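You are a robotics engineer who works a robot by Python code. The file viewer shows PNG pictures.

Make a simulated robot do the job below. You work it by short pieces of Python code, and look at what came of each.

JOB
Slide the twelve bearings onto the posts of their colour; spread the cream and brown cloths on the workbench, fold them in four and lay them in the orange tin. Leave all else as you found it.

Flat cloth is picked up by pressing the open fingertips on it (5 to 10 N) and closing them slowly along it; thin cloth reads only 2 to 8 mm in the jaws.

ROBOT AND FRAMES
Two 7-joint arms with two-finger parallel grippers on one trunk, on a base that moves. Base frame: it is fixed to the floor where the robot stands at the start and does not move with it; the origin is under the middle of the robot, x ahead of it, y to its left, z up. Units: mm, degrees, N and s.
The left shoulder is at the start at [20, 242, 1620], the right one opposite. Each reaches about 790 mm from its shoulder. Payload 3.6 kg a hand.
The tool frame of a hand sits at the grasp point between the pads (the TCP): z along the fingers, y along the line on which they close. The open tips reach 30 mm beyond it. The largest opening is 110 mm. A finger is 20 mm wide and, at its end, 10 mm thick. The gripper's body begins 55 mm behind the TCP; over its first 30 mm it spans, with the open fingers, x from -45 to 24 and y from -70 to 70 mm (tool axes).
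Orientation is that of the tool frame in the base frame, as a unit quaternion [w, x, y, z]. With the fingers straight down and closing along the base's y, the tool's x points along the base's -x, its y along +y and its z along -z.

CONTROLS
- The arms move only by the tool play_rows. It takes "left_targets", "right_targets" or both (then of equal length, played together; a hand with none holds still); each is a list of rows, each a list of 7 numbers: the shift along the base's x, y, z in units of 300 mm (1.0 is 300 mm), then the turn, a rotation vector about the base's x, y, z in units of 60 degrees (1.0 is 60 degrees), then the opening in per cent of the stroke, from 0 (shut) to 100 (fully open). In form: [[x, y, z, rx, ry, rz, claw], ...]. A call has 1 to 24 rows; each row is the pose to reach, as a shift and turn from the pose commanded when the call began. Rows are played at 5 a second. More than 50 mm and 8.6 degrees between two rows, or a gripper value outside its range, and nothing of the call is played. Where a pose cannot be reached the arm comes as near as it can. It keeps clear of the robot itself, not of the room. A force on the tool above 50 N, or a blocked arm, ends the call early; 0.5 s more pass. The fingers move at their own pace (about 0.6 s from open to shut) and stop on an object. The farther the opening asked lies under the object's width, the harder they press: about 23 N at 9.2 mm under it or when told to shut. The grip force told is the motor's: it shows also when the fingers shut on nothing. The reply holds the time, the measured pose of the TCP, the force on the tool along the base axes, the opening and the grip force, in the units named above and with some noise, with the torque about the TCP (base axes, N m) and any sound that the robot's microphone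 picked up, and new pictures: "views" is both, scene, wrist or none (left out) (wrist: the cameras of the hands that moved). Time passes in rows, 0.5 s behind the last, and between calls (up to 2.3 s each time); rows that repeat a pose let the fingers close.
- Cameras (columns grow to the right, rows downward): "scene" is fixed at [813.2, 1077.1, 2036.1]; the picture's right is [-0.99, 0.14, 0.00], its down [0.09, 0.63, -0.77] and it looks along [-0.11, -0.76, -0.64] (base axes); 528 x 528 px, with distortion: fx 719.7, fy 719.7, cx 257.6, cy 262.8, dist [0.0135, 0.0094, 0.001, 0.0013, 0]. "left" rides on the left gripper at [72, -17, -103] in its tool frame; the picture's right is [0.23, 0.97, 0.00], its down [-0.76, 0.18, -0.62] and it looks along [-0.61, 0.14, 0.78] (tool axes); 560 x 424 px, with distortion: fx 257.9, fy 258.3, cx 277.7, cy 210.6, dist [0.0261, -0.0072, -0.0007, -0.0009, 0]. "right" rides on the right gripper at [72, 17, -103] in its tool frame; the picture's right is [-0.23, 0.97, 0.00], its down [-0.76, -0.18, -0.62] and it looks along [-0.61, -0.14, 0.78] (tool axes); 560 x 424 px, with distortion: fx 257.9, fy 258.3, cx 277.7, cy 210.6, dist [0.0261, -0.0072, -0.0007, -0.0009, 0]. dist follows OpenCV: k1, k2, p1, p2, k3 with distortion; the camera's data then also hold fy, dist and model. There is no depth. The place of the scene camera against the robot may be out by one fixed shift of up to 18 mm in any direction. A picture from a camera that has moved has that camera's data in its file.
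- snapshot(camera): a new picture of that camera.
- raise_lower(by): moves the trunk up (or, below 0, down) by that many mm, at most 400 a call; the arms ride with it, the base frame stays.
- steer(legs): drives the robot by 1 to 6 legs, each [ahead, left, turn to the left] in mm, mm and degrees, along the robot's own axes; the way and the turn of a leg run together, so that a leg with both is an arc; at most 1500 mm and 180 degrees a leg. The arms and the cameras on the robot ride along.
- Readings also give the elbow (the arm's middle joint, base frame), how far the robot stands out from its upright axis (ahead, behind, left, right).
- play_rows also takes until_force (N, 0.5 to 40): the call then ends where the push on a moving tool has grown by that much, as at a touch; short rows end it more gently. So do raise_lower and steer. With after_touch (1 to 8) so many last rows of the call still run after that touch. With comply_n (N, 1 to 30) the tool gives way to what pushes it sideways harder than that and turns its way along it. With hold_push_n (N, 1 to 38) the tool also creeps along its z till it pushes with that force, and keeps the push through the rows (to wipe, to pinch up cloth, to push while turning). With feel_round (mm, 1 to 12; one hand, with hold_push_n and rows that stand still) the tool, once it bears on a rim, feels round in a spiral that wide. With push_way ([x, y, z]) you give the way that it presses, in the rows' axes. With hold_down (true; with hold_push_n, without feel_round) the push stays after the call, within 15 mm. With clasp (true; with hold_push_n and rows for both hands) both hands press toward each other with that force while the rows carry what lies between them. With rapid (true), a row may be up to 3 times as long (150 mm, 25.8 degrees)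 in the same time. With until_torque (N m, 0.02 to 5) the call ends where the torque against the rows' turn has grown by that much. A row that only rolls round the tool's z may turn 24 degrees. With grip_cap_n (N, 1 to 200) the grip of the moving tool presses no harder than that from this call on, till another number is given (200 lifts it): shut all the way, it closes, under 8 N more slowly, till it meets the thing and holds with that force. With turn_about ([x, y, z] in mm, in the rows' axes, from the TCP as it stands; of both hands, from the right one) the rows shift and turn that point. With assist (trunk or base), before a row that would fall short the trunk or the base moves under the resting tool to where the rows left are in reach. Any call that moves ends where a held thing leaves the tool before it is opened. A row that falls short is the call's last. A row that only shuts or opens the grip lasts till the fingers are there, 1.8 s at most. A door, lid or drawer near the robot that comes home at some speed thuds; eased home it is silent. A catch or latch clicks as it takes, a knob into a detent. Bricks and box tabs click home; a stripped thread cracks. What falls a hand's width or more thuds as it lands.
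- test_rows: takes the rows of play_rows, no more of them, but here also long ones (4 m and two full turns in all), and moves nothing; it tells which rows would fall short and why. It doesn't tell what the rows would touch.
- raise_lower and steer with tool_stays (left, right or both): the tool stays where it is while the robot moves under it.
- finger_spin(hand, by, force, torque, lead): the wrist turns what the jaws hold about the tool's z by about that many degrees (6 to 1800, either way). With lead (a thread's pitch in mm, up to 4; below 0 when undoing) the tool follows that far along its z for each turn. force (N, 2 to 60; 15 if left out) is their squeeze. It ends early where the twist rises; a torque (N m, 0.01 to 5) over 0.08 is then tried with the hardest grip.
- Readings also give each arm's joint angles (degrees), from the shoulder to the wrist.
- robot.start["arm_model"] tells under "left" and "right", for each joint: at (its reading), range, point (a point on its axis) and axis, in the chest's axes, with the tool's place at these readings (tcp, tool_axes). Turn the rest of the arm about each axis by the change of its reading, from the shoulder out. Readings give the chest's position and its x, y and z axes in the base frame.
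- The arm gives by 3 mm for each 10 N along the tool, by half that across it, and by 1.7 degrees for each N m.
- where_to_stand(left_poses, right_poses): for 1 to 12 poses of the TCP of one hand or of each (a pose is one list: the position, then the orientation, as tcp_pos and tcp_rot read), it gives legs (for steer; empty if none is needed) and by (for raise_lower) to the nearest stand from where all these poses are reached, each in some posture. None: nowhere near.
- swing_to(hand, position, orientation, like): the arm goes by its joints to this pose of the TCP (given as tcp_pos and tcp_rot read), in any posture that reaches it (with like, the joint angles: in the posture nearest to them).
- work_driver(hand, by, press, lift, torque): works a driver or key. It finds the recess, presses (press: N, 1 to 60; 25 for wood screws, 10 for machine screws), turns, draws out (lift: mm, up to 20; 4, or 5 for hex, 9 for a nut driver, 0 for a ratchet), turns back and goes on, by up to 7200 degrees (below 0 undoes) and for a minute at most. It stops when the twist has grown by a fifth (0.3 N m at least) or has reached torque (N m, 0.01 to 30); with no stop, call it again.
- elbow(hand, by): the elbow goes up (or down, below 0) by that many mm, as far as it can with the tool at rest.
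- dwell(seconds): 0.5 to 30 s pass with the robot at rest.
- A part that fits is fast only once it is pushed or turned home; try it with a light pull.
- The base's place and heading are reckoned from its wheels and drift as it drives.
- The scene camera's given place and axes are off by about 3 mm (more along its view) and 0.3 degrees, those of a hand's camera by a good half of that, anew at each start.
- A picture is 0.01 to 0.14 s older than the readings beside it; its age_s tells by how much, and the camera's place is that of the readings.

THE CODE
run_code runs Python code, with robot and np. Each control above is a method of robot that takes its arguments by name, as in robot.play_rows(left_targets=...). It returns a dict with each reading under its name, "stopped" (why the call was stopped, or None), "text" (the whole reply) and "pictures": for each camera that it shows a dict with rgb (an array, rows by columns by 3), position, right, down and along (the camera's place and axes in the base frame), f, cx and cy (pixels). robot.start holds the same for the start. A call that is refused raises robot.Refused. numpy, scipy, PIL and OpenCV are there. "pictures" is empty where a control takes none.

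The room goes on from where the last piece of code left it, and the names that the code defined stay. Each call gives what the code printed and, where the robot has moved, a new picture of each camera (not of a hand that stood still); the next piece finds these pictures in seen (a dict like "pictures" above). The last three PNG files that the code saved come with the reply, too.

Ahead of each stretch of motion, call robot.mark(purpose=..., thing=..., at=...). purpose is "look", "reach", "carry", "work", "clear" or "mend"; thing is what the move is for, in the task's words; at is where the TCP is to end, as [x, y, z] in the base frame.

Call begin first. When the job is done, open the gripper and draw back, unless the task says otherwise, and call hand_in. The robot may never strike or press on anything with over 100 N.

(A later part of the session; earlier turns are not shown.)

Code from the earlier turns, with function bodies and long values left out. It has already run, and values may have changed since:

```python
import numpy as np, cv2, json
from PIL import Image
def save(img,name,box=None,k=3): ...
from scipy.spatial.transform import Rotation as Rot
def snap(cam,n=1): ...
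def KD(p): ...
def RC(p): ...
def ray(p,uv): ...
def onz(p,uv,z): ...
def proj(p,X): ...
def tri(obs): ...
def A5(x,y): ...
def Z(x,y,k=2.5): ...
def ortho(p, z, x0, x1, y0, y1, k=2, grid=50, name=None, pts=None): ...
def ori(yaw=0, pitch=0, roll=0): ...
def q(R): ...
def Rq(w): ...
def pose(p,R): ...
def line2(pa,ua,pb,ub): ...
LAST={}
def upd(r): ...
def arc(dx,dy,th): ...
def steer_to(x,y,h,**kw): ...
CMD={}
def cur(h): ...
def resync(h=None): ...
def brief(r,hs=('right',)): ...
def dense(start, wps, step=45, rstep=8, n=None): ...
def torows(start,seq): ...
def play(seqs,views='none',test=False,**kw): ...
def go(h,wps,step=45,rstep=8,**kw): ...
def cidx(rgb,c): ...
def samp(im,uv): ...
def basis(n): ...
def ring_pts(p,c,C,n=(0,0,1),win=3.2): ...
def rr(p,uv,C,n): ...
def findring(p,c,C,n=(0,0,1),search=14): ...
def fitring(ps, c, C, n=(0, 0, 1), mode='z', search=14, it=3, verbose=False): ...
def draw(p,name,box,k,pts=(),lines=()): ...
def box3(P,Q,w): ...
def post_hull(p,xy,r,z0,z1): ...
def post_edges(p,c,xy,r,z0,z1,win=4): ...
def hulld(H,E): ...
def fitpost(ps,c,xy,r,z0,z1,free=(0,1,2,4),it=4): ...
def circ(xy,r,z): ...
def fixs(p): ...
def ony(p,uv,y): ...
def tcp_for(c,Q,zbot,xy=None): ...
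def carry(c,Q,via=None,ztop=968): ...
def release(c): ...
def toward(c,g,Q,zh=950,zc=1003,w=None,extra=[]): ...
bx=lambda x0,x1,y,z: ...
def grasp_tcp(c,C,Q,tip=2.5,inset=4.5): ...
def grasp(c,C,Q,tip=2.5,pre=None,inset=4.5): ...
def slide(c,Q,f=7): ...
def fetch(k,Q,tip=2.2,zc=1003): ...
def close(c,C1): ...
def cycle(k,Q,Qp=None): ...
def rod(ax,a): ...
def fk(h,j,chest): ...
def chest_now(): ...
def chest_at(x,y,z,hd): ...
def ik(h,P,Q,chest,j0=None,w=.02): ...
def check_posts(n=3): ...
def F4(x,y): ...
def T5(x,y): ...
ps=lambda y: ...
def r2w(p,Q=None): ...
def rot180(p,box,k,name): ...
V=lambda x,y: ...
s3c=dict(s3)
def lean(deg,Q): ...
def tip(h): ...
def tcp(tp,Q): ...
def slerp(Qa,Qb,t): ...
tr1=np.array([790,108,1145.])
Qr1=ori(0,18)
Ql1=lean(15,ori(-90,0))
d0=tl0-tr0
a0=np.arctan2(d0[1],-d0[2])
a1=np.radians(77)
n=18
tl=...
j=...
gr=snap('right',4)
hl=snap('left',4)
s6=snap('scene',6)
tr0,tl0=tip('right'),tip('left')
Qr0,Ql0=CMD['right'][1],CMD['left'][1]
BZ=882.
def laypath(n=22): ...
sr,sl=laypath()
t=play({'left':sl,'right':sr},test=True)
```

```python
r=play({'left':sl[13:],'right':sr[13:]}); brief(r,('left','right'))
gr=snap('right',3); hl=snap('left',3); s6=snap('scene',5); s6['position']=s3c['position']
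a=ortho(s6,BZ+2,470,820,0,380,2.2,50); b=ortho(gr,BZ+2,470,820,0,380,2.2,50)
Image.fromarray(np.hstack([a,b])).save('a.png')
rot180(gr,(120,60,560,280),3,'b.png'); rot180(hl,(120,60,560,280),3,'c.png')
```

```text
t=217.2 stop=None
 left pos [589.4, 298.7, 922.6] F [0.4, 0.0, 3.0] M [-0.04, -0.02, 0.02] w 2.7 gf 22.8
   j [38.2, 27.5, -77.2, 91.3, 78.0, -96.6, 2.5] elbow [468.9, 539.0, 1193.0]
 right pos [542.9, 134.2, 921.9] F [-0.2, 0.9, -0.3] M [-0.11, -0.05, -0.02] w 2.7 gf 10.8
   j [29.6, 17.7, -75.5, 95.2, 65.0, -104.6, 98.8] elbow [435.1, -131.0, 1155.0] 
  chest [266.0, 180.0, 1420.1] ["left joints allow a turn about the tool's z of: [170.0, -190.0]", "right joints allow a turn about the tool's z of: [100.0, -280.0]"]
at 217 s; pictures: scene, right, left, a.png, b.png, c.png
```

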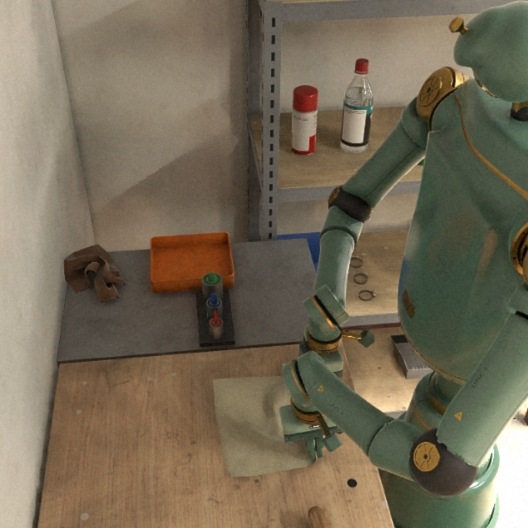

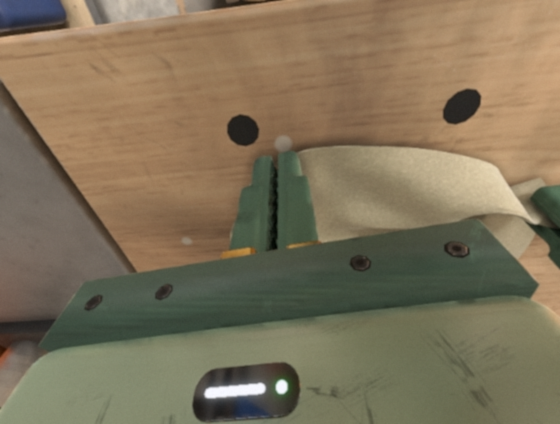

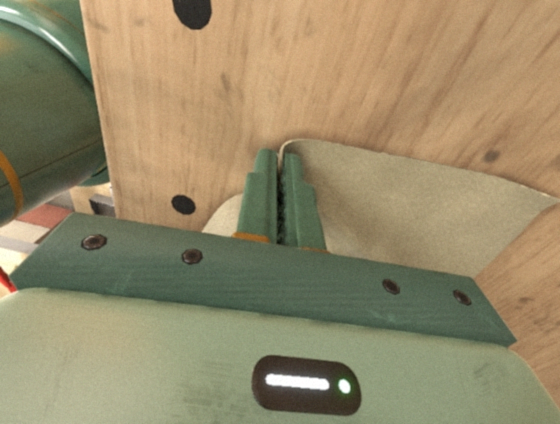

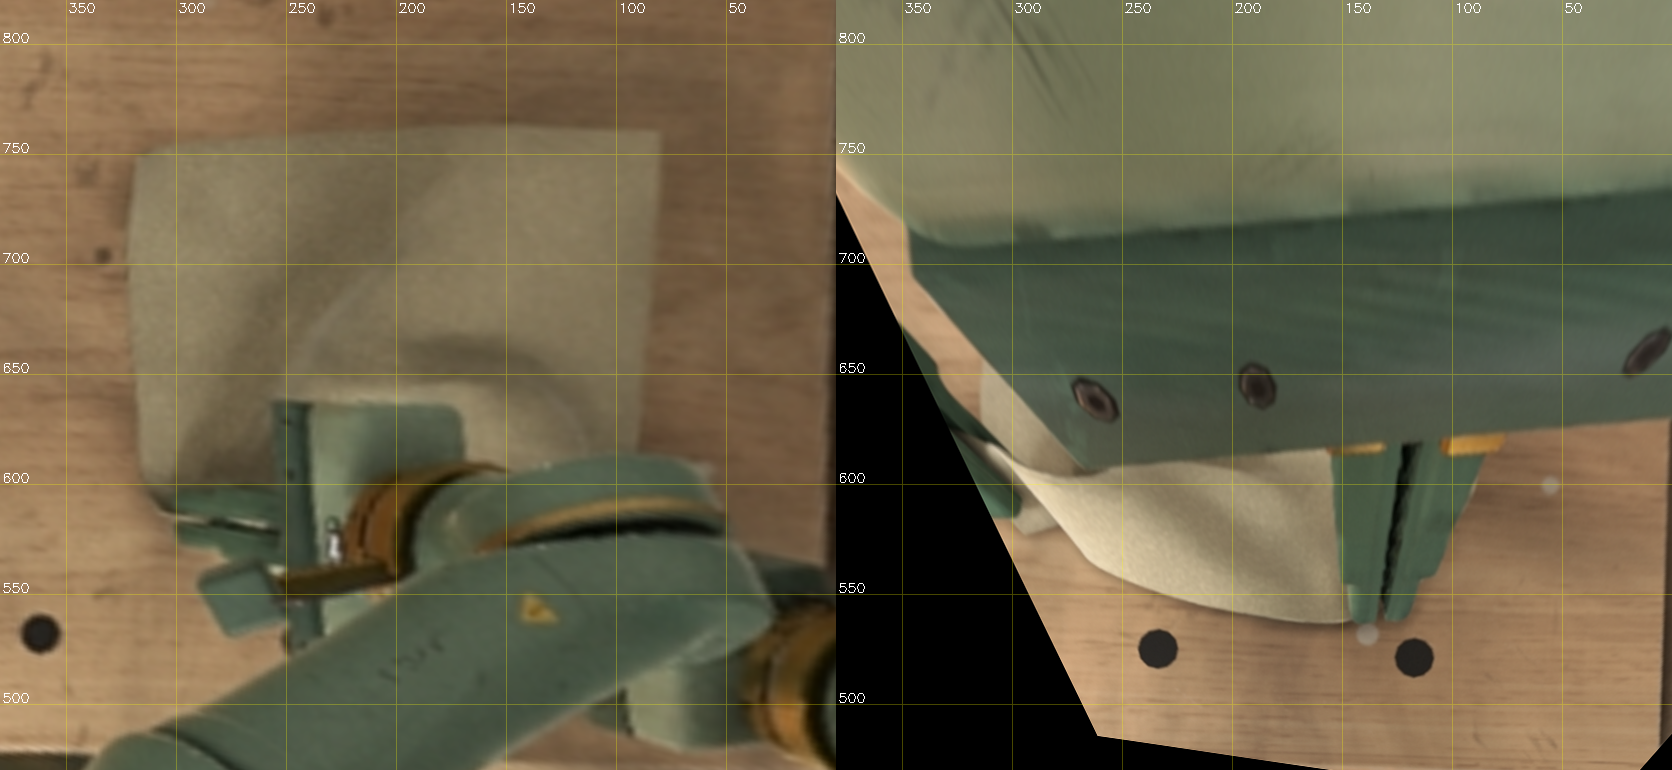

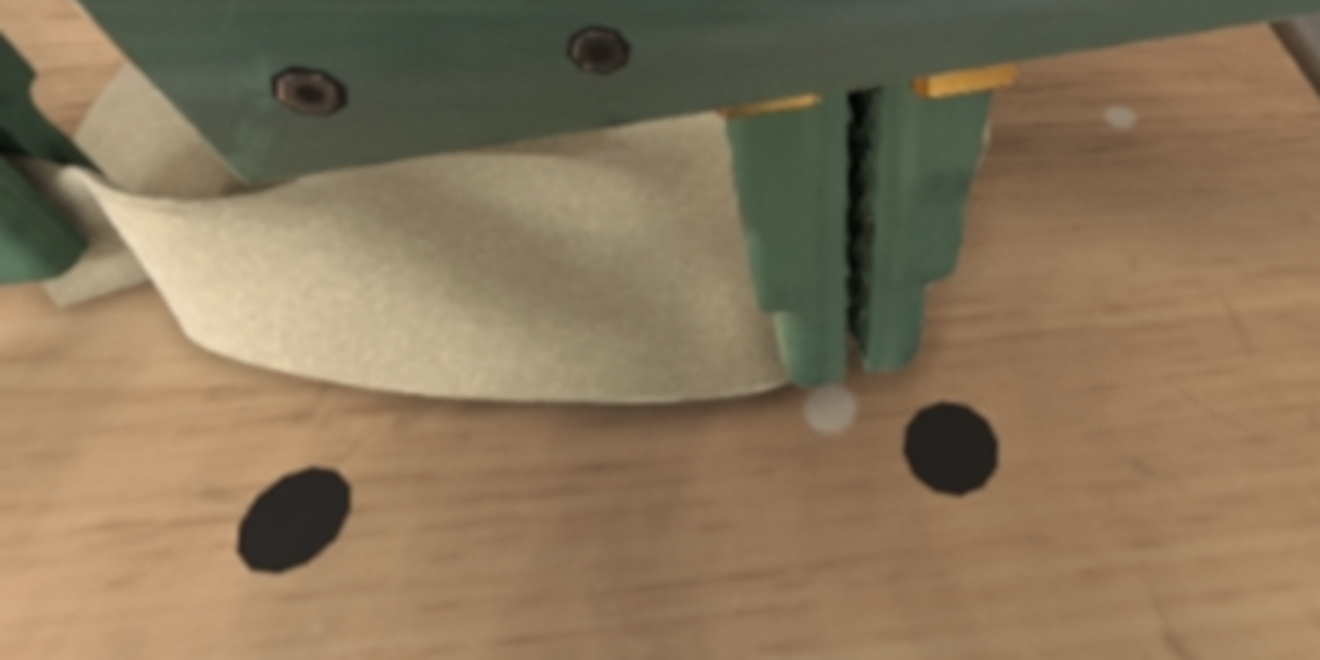

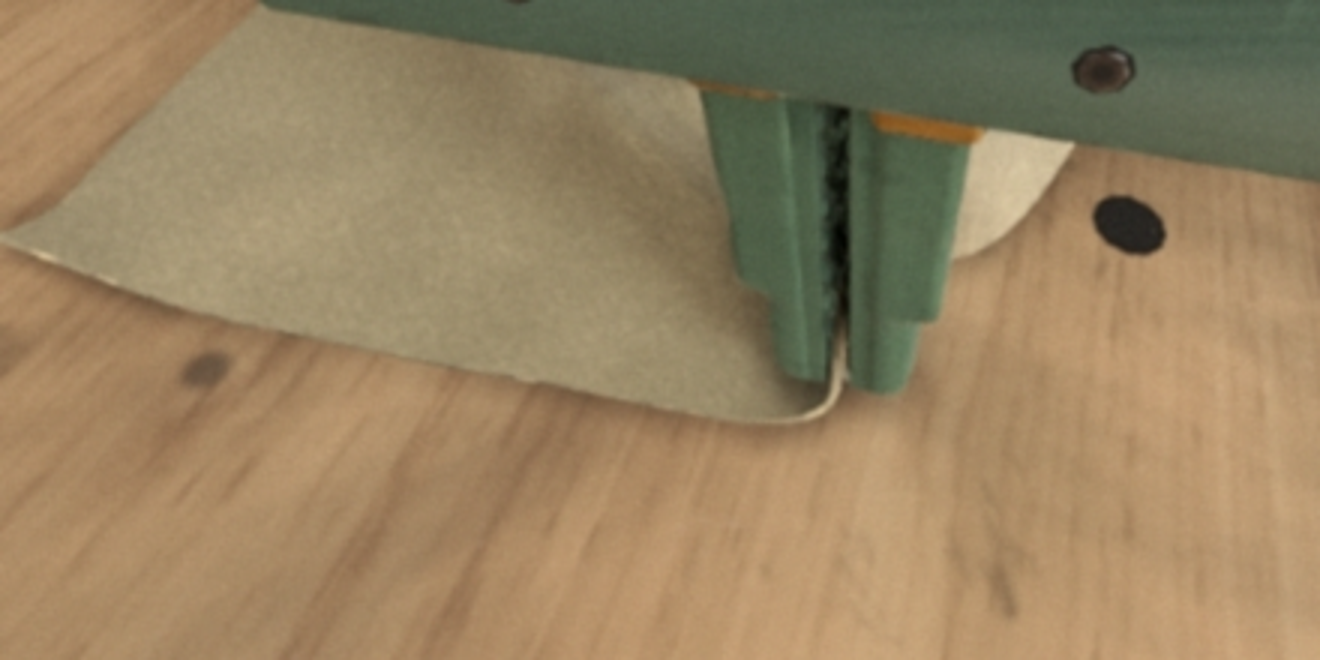

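```python
robot.mark(purpose='clear',thing='cream cloth',at=[530,90,1000])
Pl,Ql,_=CMD['left']; Pr,Qr,_=CMD['right']
sl=[(Pl+[-8,0,1],Ql,18),(Pl+[-16,0,1],Ql,36),(Pl+[-23,0,1],Ql,50),(Pl+[-24,0,8],Ql,50)]
sr=[(Pr+[1,-8,0],Qr,18),(Pr+[1,-16,0],Qr,36),(Pr+[2,-23,0],Qr,50),(Pr+[2,-24,8],Qr,50)]
sl+=dense(sl[-1],[(Pl+[-30,5,45],ori(-90,0),50),([535,325,1010],ori(-80,0),50)],step=30)
sr+=dense(sr[-1],[(Pr+[0,-28,45],ori(3,0),50),([530,85,1010],ori(0,0),50)],step=30)
r=play({'left':sl,'right':sr}); brief(r,('left','right'))
def sview(n=6):
    s=snap('scene',n); s['position']=s3c['position']; return s
def look(x0=470,x1=820,y0=0,y1=380,z=None,k=1.7):
    z=BZ+2 if z is None else z
    gr=snap('right',3); hl=snap('left',3); s=sview()
    Image.fromarray(np.hstack([ortho(q_,z,x0,x1,y0,y1,k,50) for q_ in(s,hl,gr)])).save('a.png'); return s,hl,gr
s7,hl7,gr7=look()
rot180(gr7,(60,0,560,280),3,'b.png'); rot180(hl7,(60,0,560,280),3,'c.png')
```

```text
t=219.3 stop=None
 left pos [534.7, 324.4, 1010.1] F [-0.3, 0.1, 0.7] M [-0.02, -0.03, 0.01] w 50.3 gf 0.1
   j [39.1, 40.7, -78.2, 121.8, 80.0, -108.9, 32.5] elbow [451.0, 602.1, 1223.0]
 right pos [530.4, 84.7, 1010.0] F [-0.5, 1.2, -0.7] M [-0.16, -0.08, -0.03] w 50.3 gf 0.0
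   j [33.1, 29.2, -72.3, 117.8, 80.7, -120.9, 117.5] elbow [440.9, -190.9, 1181.9] 
  chest [265.9, 179.9, 1420.0] ["left joints allow a turn about the tool's z of: [210.0, -140.0]", "right joints allow a turn about the tool's z of: [80.0, -290.0]"]
at 219 s; pictures: scene, right, left, a.png, b.png, c.png
```

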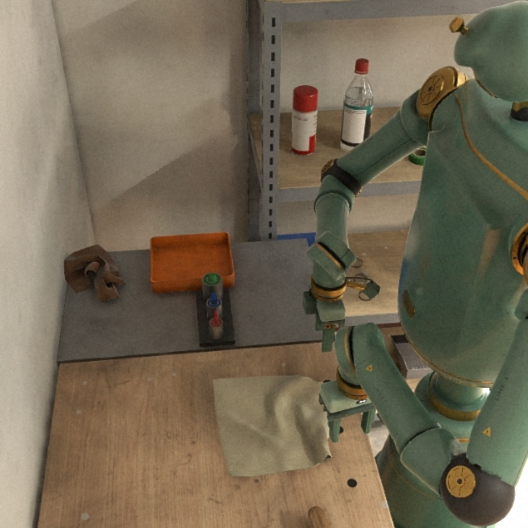

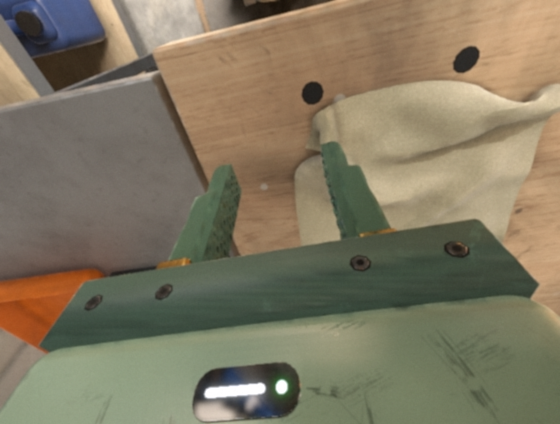

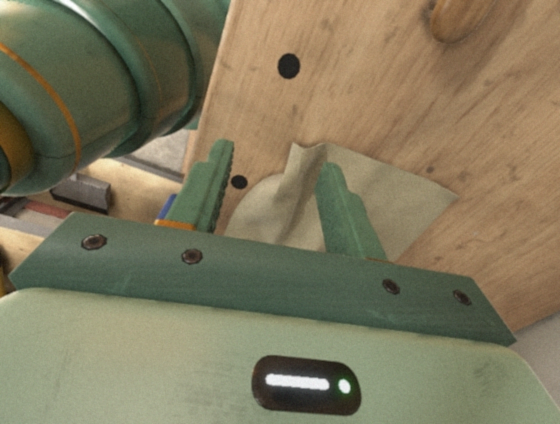

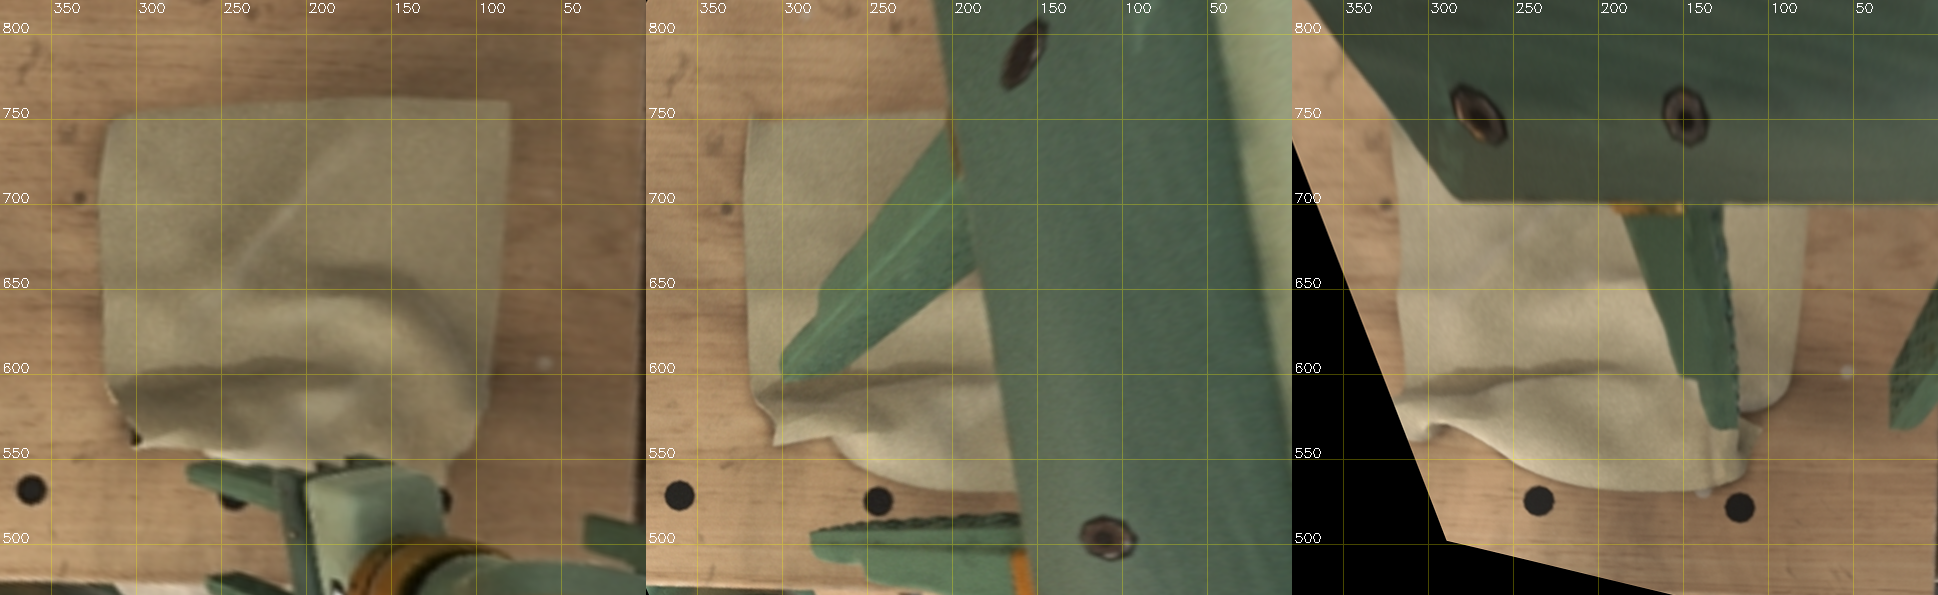

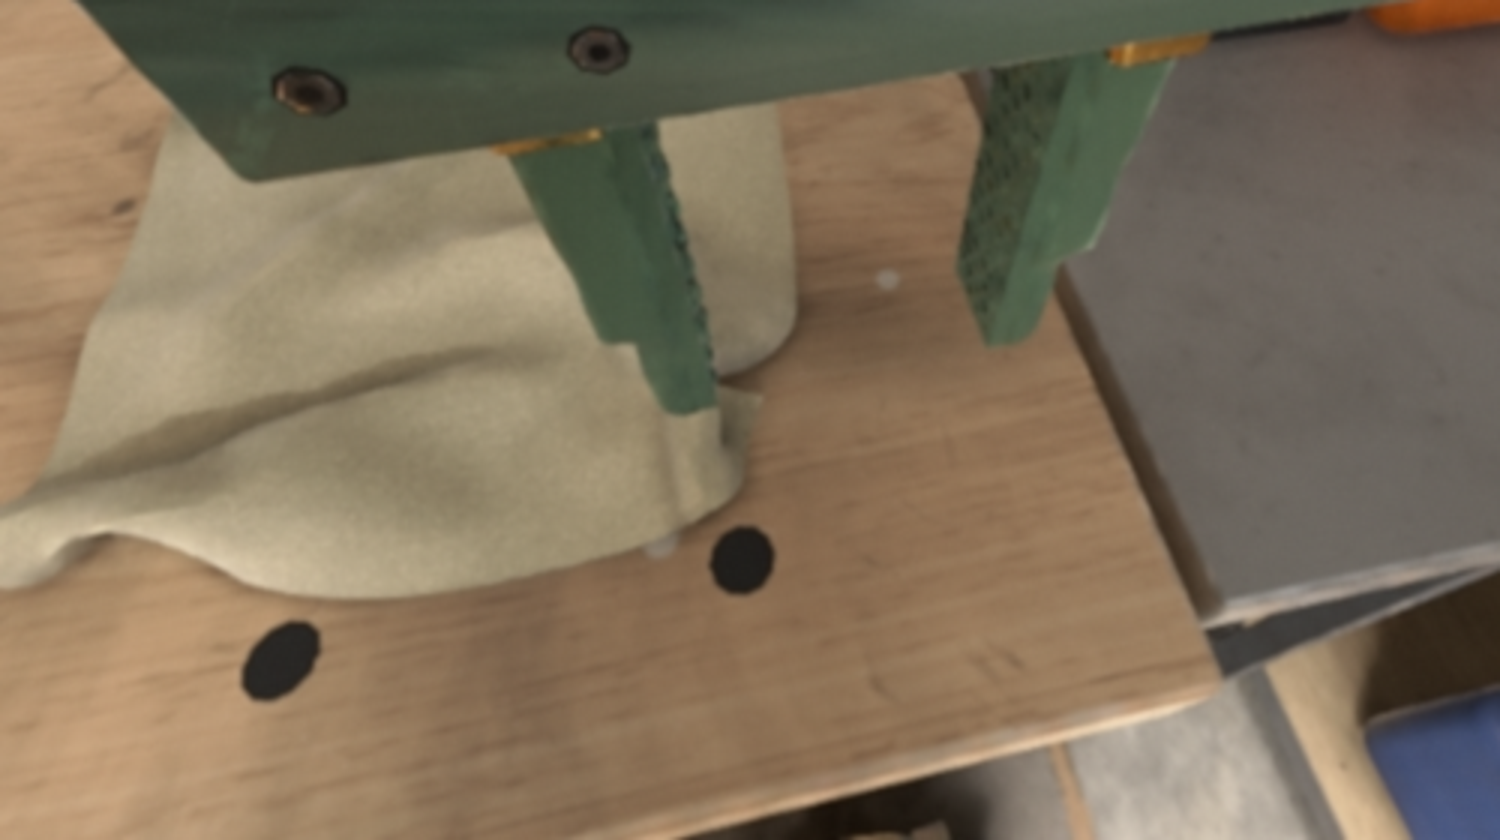

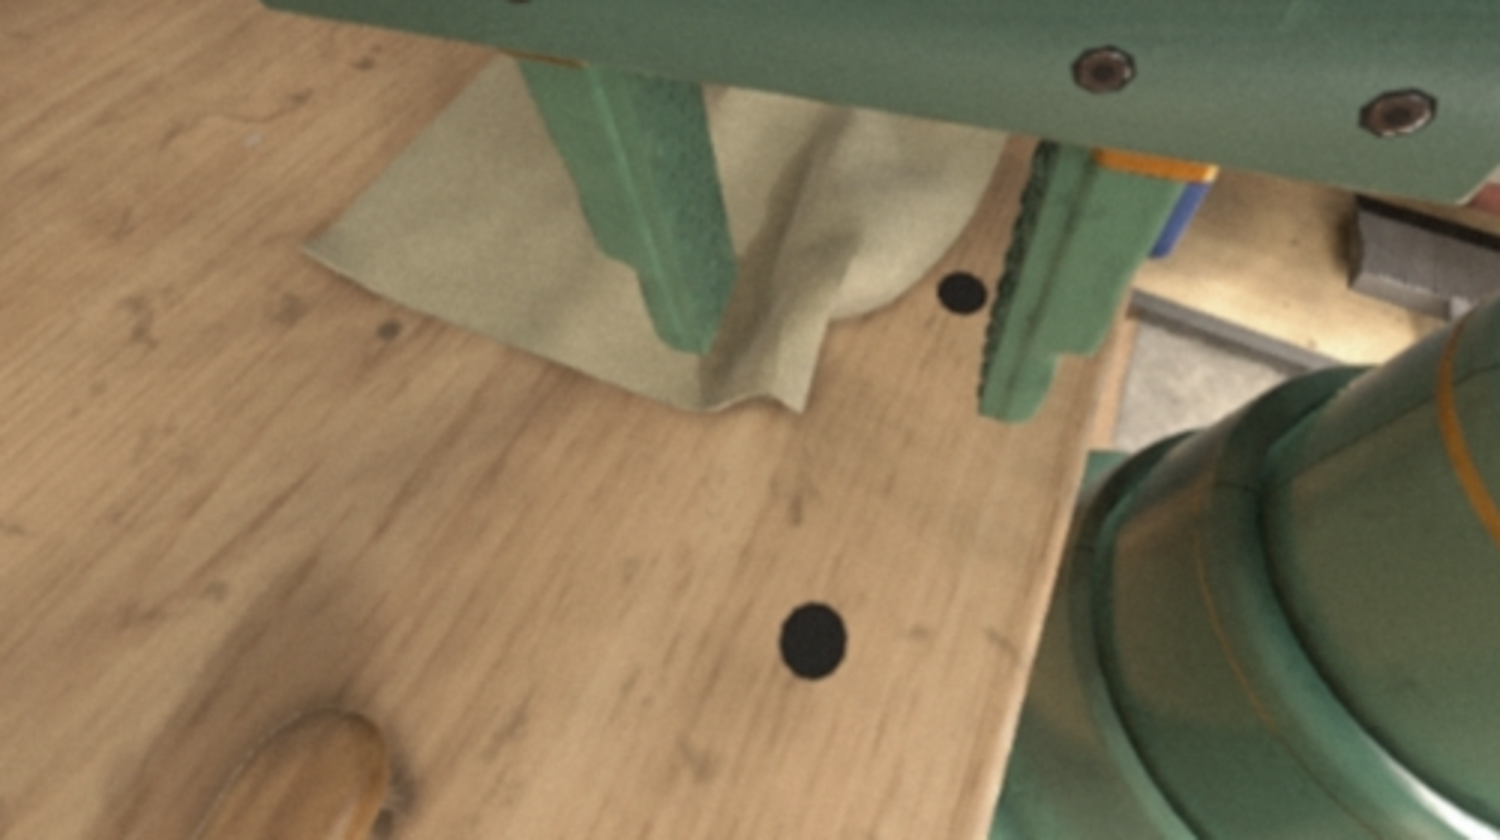

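```python
robot.mark(purpose='reach',thing='near corners of the cream cloth',at=[556,95,945])
sl=dense(CMD['left'],[([549,298,950],ori(-90,0),22)],step=25)
sr=dense(CMD['right'],[([550,88,955],ori(-20,0),24)],step=25)
r=play({'left':sl,'right':sr}); brief(r,('left','right'))
gr8=snap('right',4); hl8=snap('left',4)
a=ortho(hl8,885,500,640,240,360,6,10); b=ortho(gr8,885,500,640,50,170,6,10)
Image.fromarray(np.hstack([a,b])).save('a.png')
Wr=rot180(gr8,(230,60,430,230),6,'b.png')
```

```text
t=220.4 stop=None
 left pos [549.2, 298.0, 950.0] F [-0.2, 0.5, 0.6] M [-0.08, -0.04, 0.01] w 21.8 gf 0.1
   j [36.2, 32.9, -80.3, 107.7, 71.1, -100.5, 15.3] elbow [452.8, 565.1, 1196.0]
 right pos [549.9, 87.6, 954.6] F [-0.3, 0.4, -0.2] M [-0.05, -0.05, -0.02] w 24.6 gf 0.0
   j [28.5, 25.4, -69.9, 105.2, 70.5, -111.4, 124.4] elbow [425.9, -173.0, 1164.2] 
  chest [266.1, 179.9, 1420.0] ["left joints allow a turn about the tool's z of: [190.0, -190.0]", "right joints allow a turn about the tool's z of: [80.0, -310.0]"]
at 220 s; pictures: scene, right, left, a.png, b.png
```

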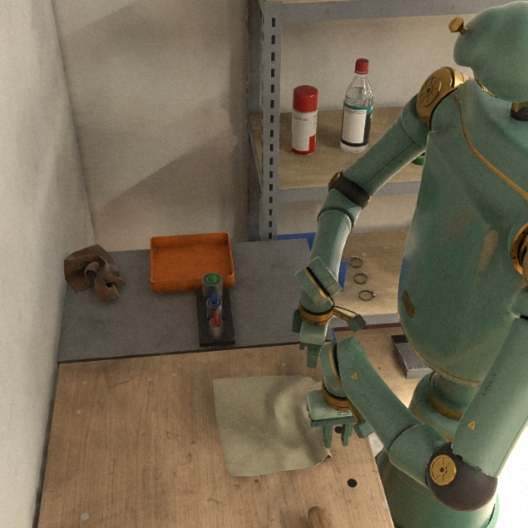

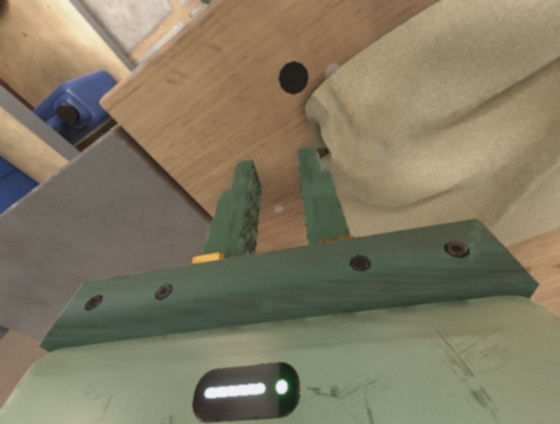

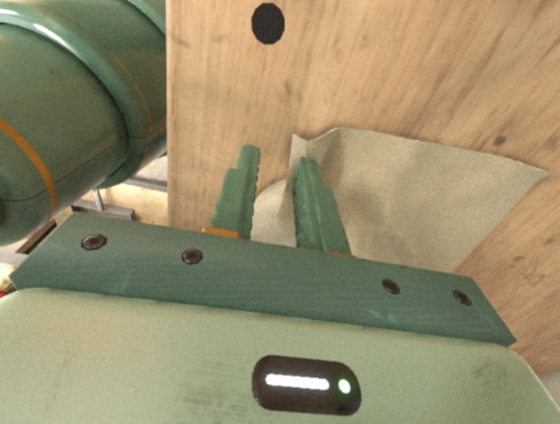

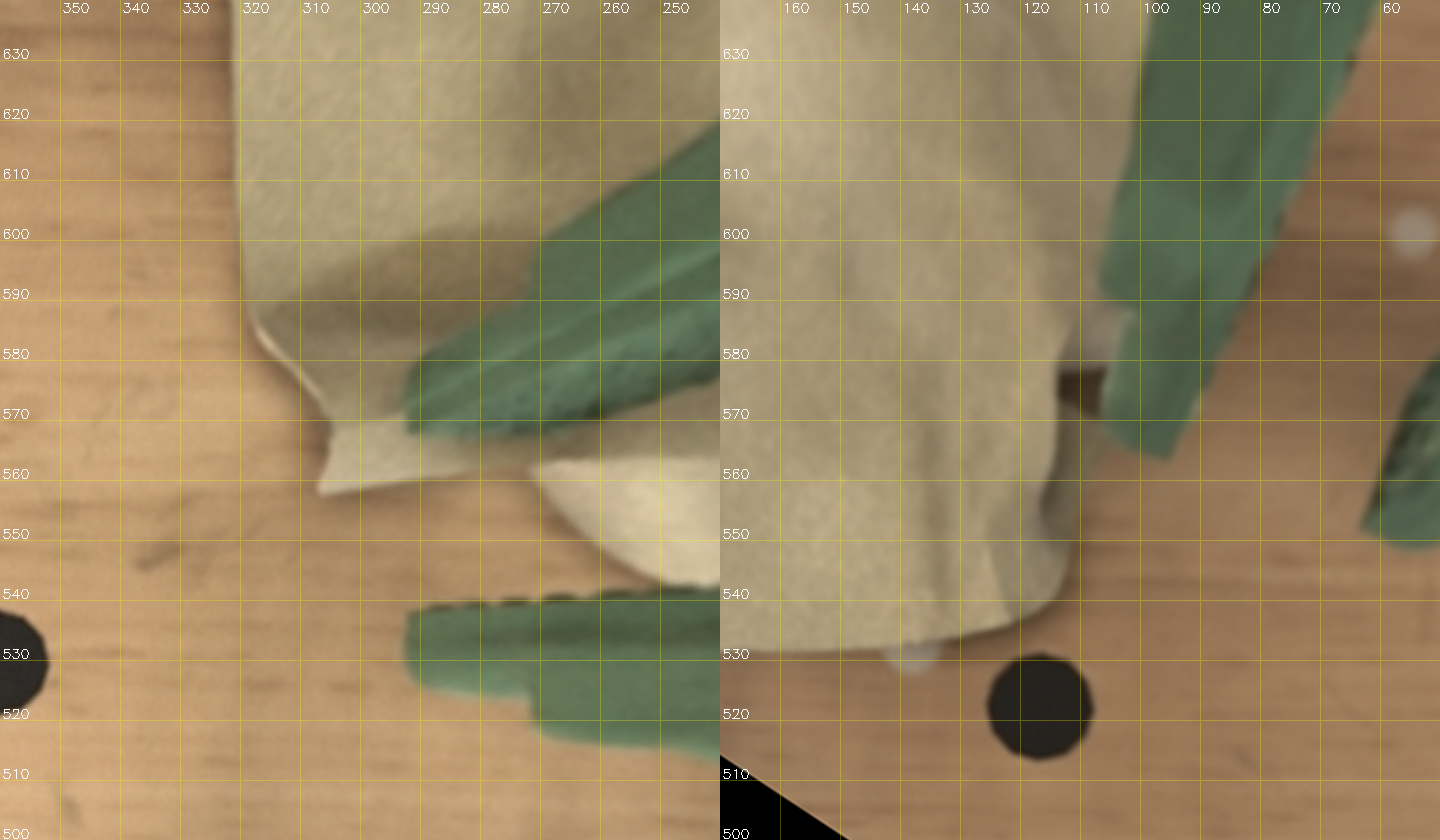

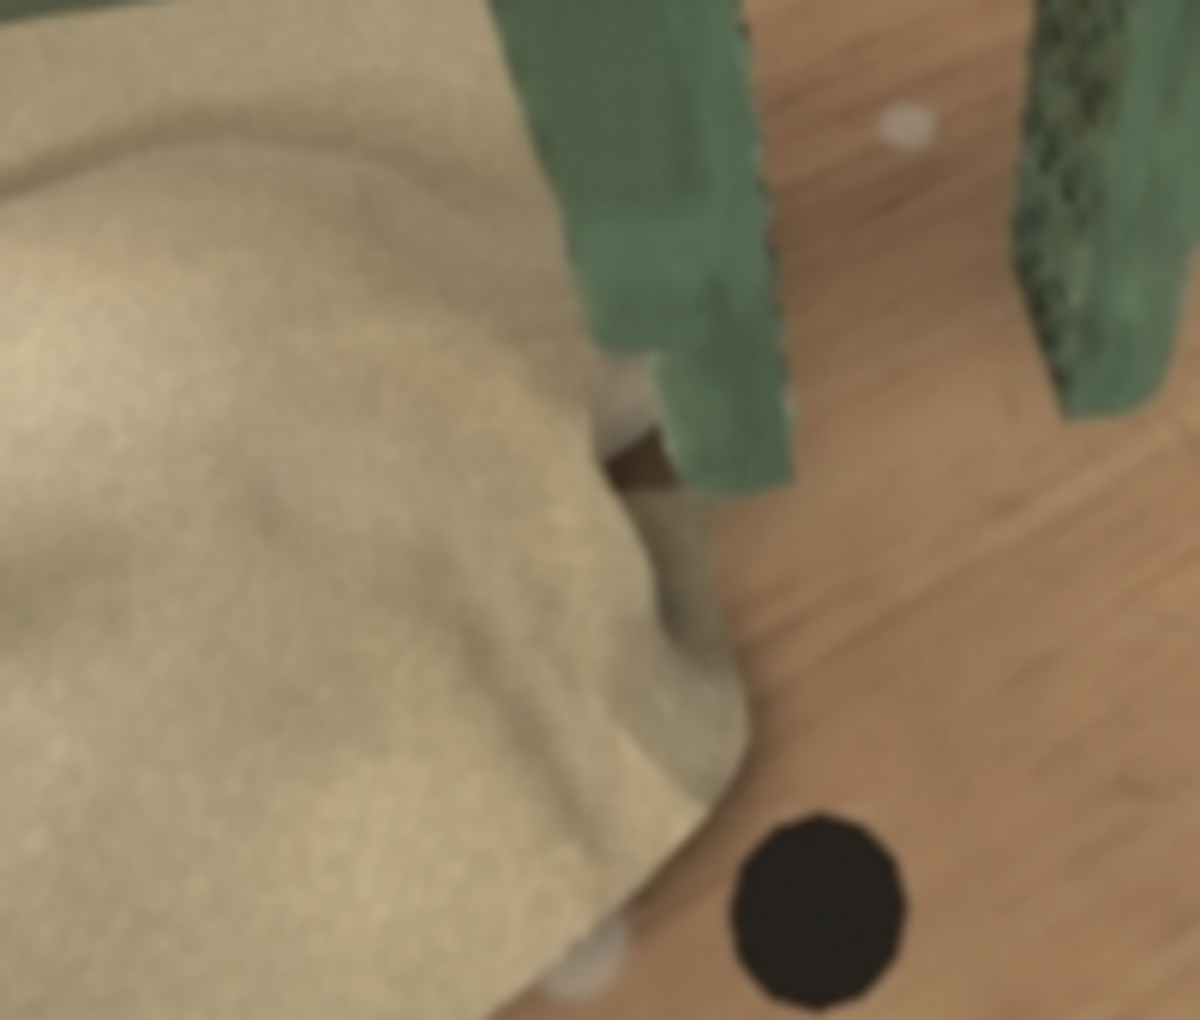

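```python
robot.mark(purpose='work',thing='cream cloth, smoothing out its corners',at=[510,62,913])
Ql=ori(-90,0); Qr=ori(-20,0)
fr=np.array([559.5,109.5,0]); fl=np.array([562.5,296.5,0])
def byfinger(f,Q,w,z,s=1): p=np.array(f,float)-Q.apply([0,s*(w/2+5),0]); p[2]=z; return p
sl=dense(CMD['left'],[(byfinger(fl,Ql,22,928),Ql,22),(byfinger(fl,Ql,22,919),Ql,22)]); sr=dense(CMD['right'],[(byfinger(fr,Qr,24,928),Qr,24),(byfinger(fr,Qr,24,919),Qr,24)])
r=play({'left':sl,'right':sr}); brief(r,('left','right'))
r=play({'left':[tuple(CMD['left'])]*3,'right':[tuple(CMD['right'])]*3},hold_push_n=4); brief(r,('left','right'))
```

```text
t=221.2 stop=None
 left pos [545.8, 296.4, 919.1] F [-0.1, 0.2, 0.8] M [-0.04, -0.01, 0.01] w 21.8 gf 0.1
   j [33.7, 31.2, -81.0, 102.4, 66.1, -95.1, 11.6] elbow [445.1, 557.2, 1185.2]
 right pos [553.4, 94.0, 919.0] F [-0.3, 0.9, -0.3] M [-0.12, -0.05, -0.01] w 24.6 gf 0.0
   j [27.0, 22.7, -70.7, 97.3, 64.3, -103.7, 118.2] elbow [422.1, -159.1, 1155.9] 
  chest [265.8, 179.9, 1420.0] ["left joints allow a turn about the tool's z of: [190.0, -200.0]", "right joints allow a turn about the tool's z of: [80.0, -310.0]"]
t=222.1 stop=None
 left pos [546.4, 296.4, 915.9] F [-0.3, -0.1, 0.7] M [0.0, -0.04, 0.01] w 21.8 gf 0.0
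   j [33.6, 31.0, -81.0, 101.6, 65.7, -94.4, 11.1] elbow [445.1, 556.1, 1184.0]
 right pos [553.9, 93.7, 915.0] F [-0.3, 0.6, -0.2] M [-0.07, -0.04, -0.01] w 24.6 gf 0.1
   j [26.8, 22.6, -70.8, 96.5, 63.7, -102.8, 117.5] elbow [421.0, -158.0, 1155.1] 
  chest [265.9, 179.9, 1420.0] ["left joints allow a turn about the tool's z of: [200.0, -200.0]", "right joints allow a turn about the tool's z of: [80.0, -310.0]"]
at 222 s; pictures: scene, right, left
```

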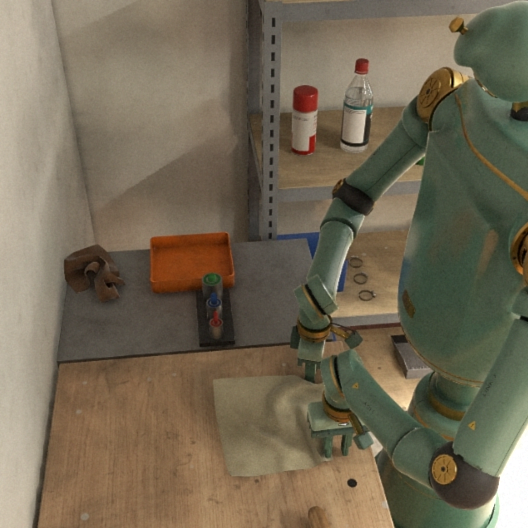

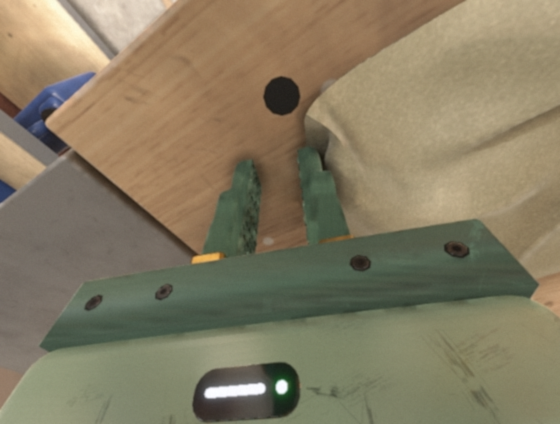

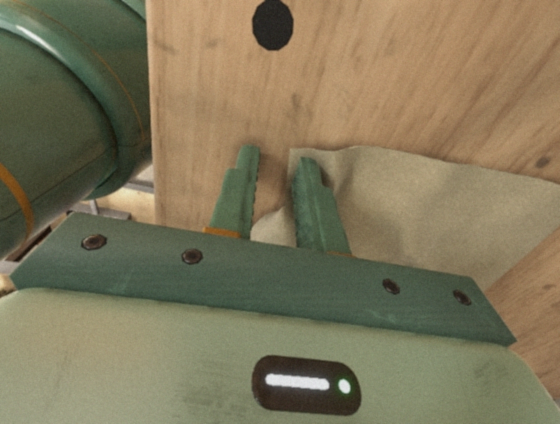

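```python
r=play({'left':[tuple(CMD['left'])]*6,'right':[tuple(CMD['right'])]*6},hold_push_n=4.5); brief(r,('left','right'))
assert r['left_force'][2]>2.5 and r['right_force'][2]>2
zl=CMD['left'][0][2]; zr=CMD['right'][0][2]; sl=[];sr=[]
for i in range(1,11):
    t=i/10; Q=ori(-20-42*t,0)
    sr.append((byfinger(fr+np.array([-33,-32,0])*t,Q,24,zr),Q,24)); sl.append((byfinger(fl+np.array([-46,3,0])*t,Ql,22,zl),Ql,22))
r=play({'left':sl,'right':sr},hold_push_n=4.5); brief(r,('left','right'))
s7,hl7,gr7=look(z=884)
```

```text
t=223.7 stop=None
 left pos [546.4, 296.6, 911.7] F [-0.6, 0.4, 4.4] M [0.01, -0.05, 0.02] w 21.8 gf 0.0
   j [33.3, 30.8, -81.1, 100.8, 64.9, -93.6, 10.4] elbow [444.0, 555.0, 1183.1]
 right pos [553.8, 93.6, 912.2] F [-1.0, 0.7, 3.4] M [-0.01, -0.11, -0.01] w 24.6 gf 0.1
   j [26.6, 22.6, -70.8, 96.1, 63.1, -101.8, 116.7] elbow [420.2, -158.2, 1155.1] 
  chest [265.5, 180.0, 1420.0] ["left joints allow a turn about the tool's z of: [200.0, -200.0]", "right joints allow a turn about the tool's z of: [80.0, -310.0]"]
t=226.3 stop=None
 left pos [500.7, 298.8, 911.6] F [0.5, 0.3, 3.8] M [-0.07, -0.12, 0.01] w 21.8 gf 0.2
   j [29.6, 33.2, -83.3, 107.6, 61.6, -95.5, 16.1] elbow [424.1, 567.0, 1178.0]
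 right pos [511.5, 69.7, 912.0] F [0.5, 0.6, 3.5] M [-0.03, -0.11, 0.0] w 24.6 gf 0.1
   j [14.5, 26.2, -62.2, 104.9, 57.7, -106.1, 157.0] elbow [362.8, -177.0, 1140.0] 
  chest [265.9, 180.0, 1420.0] ["left joints allow a turn about the tool's z of: [220.0, -200.0]", "right joints allow a turn about the tool's z of: [50.0, -360.0]"]
at 226 s; pictures: scene, right, left, a.png
```

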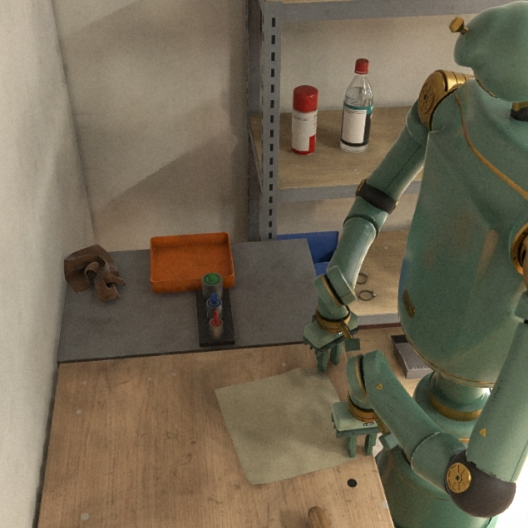

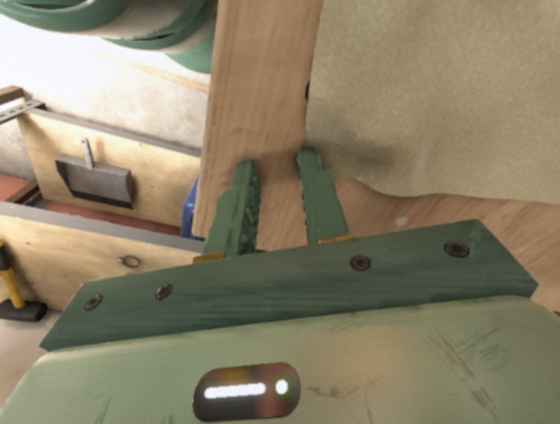

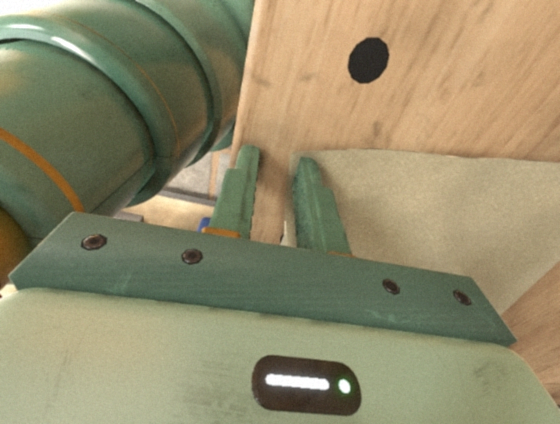

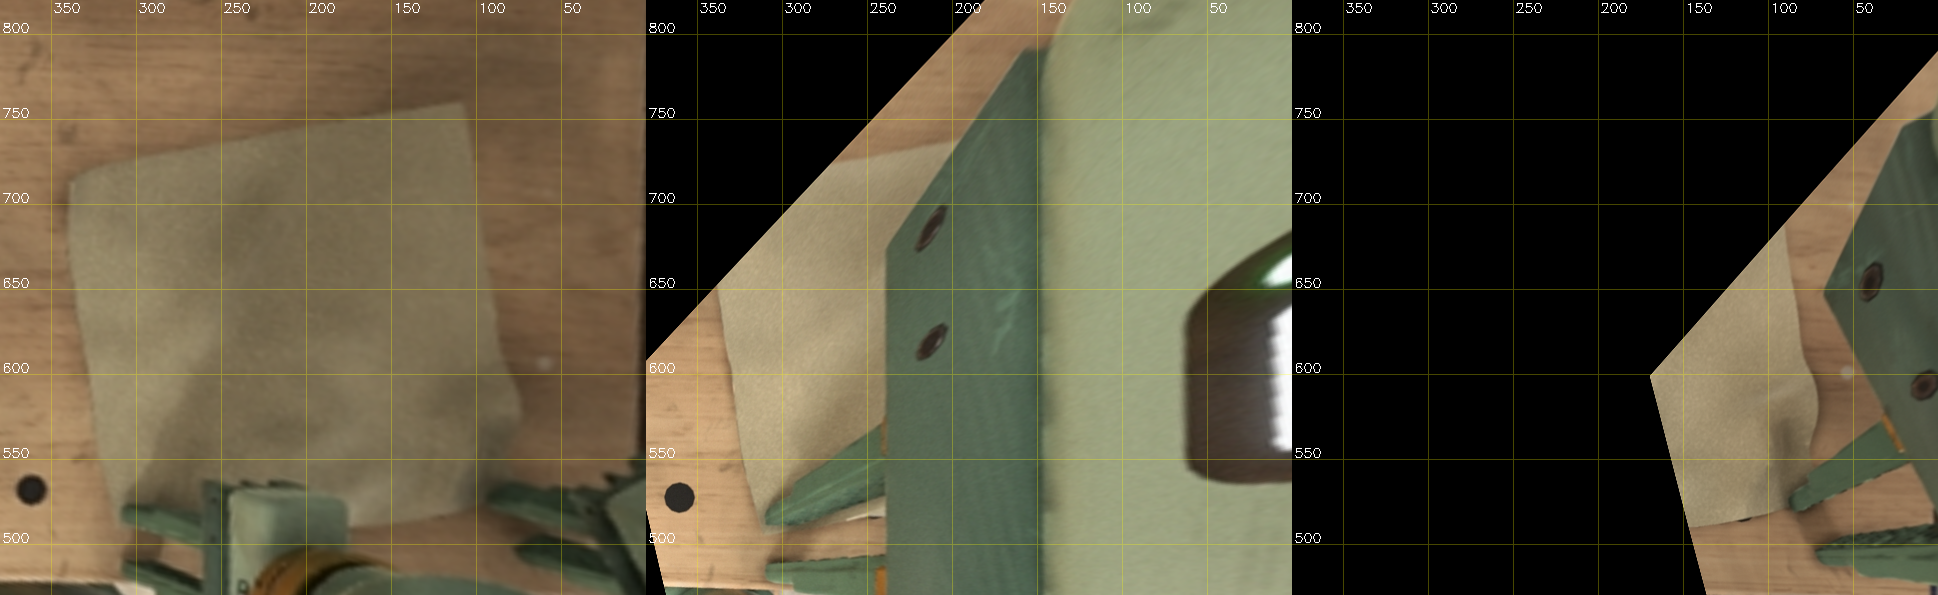

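```python
robot.mark(purpose='clear',thing='cream cloth',at=[530,75,975])
Pl,Ql,_=CMD['left']; Pr,Qr,_=CMD['right']
sl=dense(CMD['left'],[(Pl+[0,0,15],None,None),([535,285,975],ori(-60,0),40)],step=25)
sr=dense(CMD['right'],[(Pr+[0,0,15],None,None),([545,90,985],ori(-30,0),40)],step=25)
r=play({'left':sl,'right':sr}); brief(r,('left','right'))
s7,hl7,gr7=look(z=884)
a=ortho(hl7,884,460,620,180,360,5,10); Image.fromarray(a).save('b.png'); rot180(hl7,(150,20,450,260),4,'c.png')
```

```text
t=227.9 stop=None
 left pos [534.5, 285.7, 973.6] F [-0.3, 0.0, 0.3] M [-0.01, -0.05, 0.01] w 40.2 gf 0.0
   j [33.0, 31.8, -75.8, 113.1, 73.8, -109.4, 50.3] elbow [443.0, 560.0, 1186.0]
 right pos [545.0, 89.5, 983.3] F [0.0, 0.4, -0.5] M [-0.05, -0.01, -0.02] w 40.2 gf 0.0
   j [25.8, 24.5, -64.6, 110.7, 74.6, -121.9, 139.1] elbow [417.1, -169.0, 1157.0] 
  chest [265.9, 180.0, 1420.0] ["left joints allow a turn about the tool's z of: [230.0, -150.0]", "right joints allow a turn about the tool's z of: [60.0, -320.0]"]
at 228 s; pictures: scene, right, left, a.png, b.png, c.png
```

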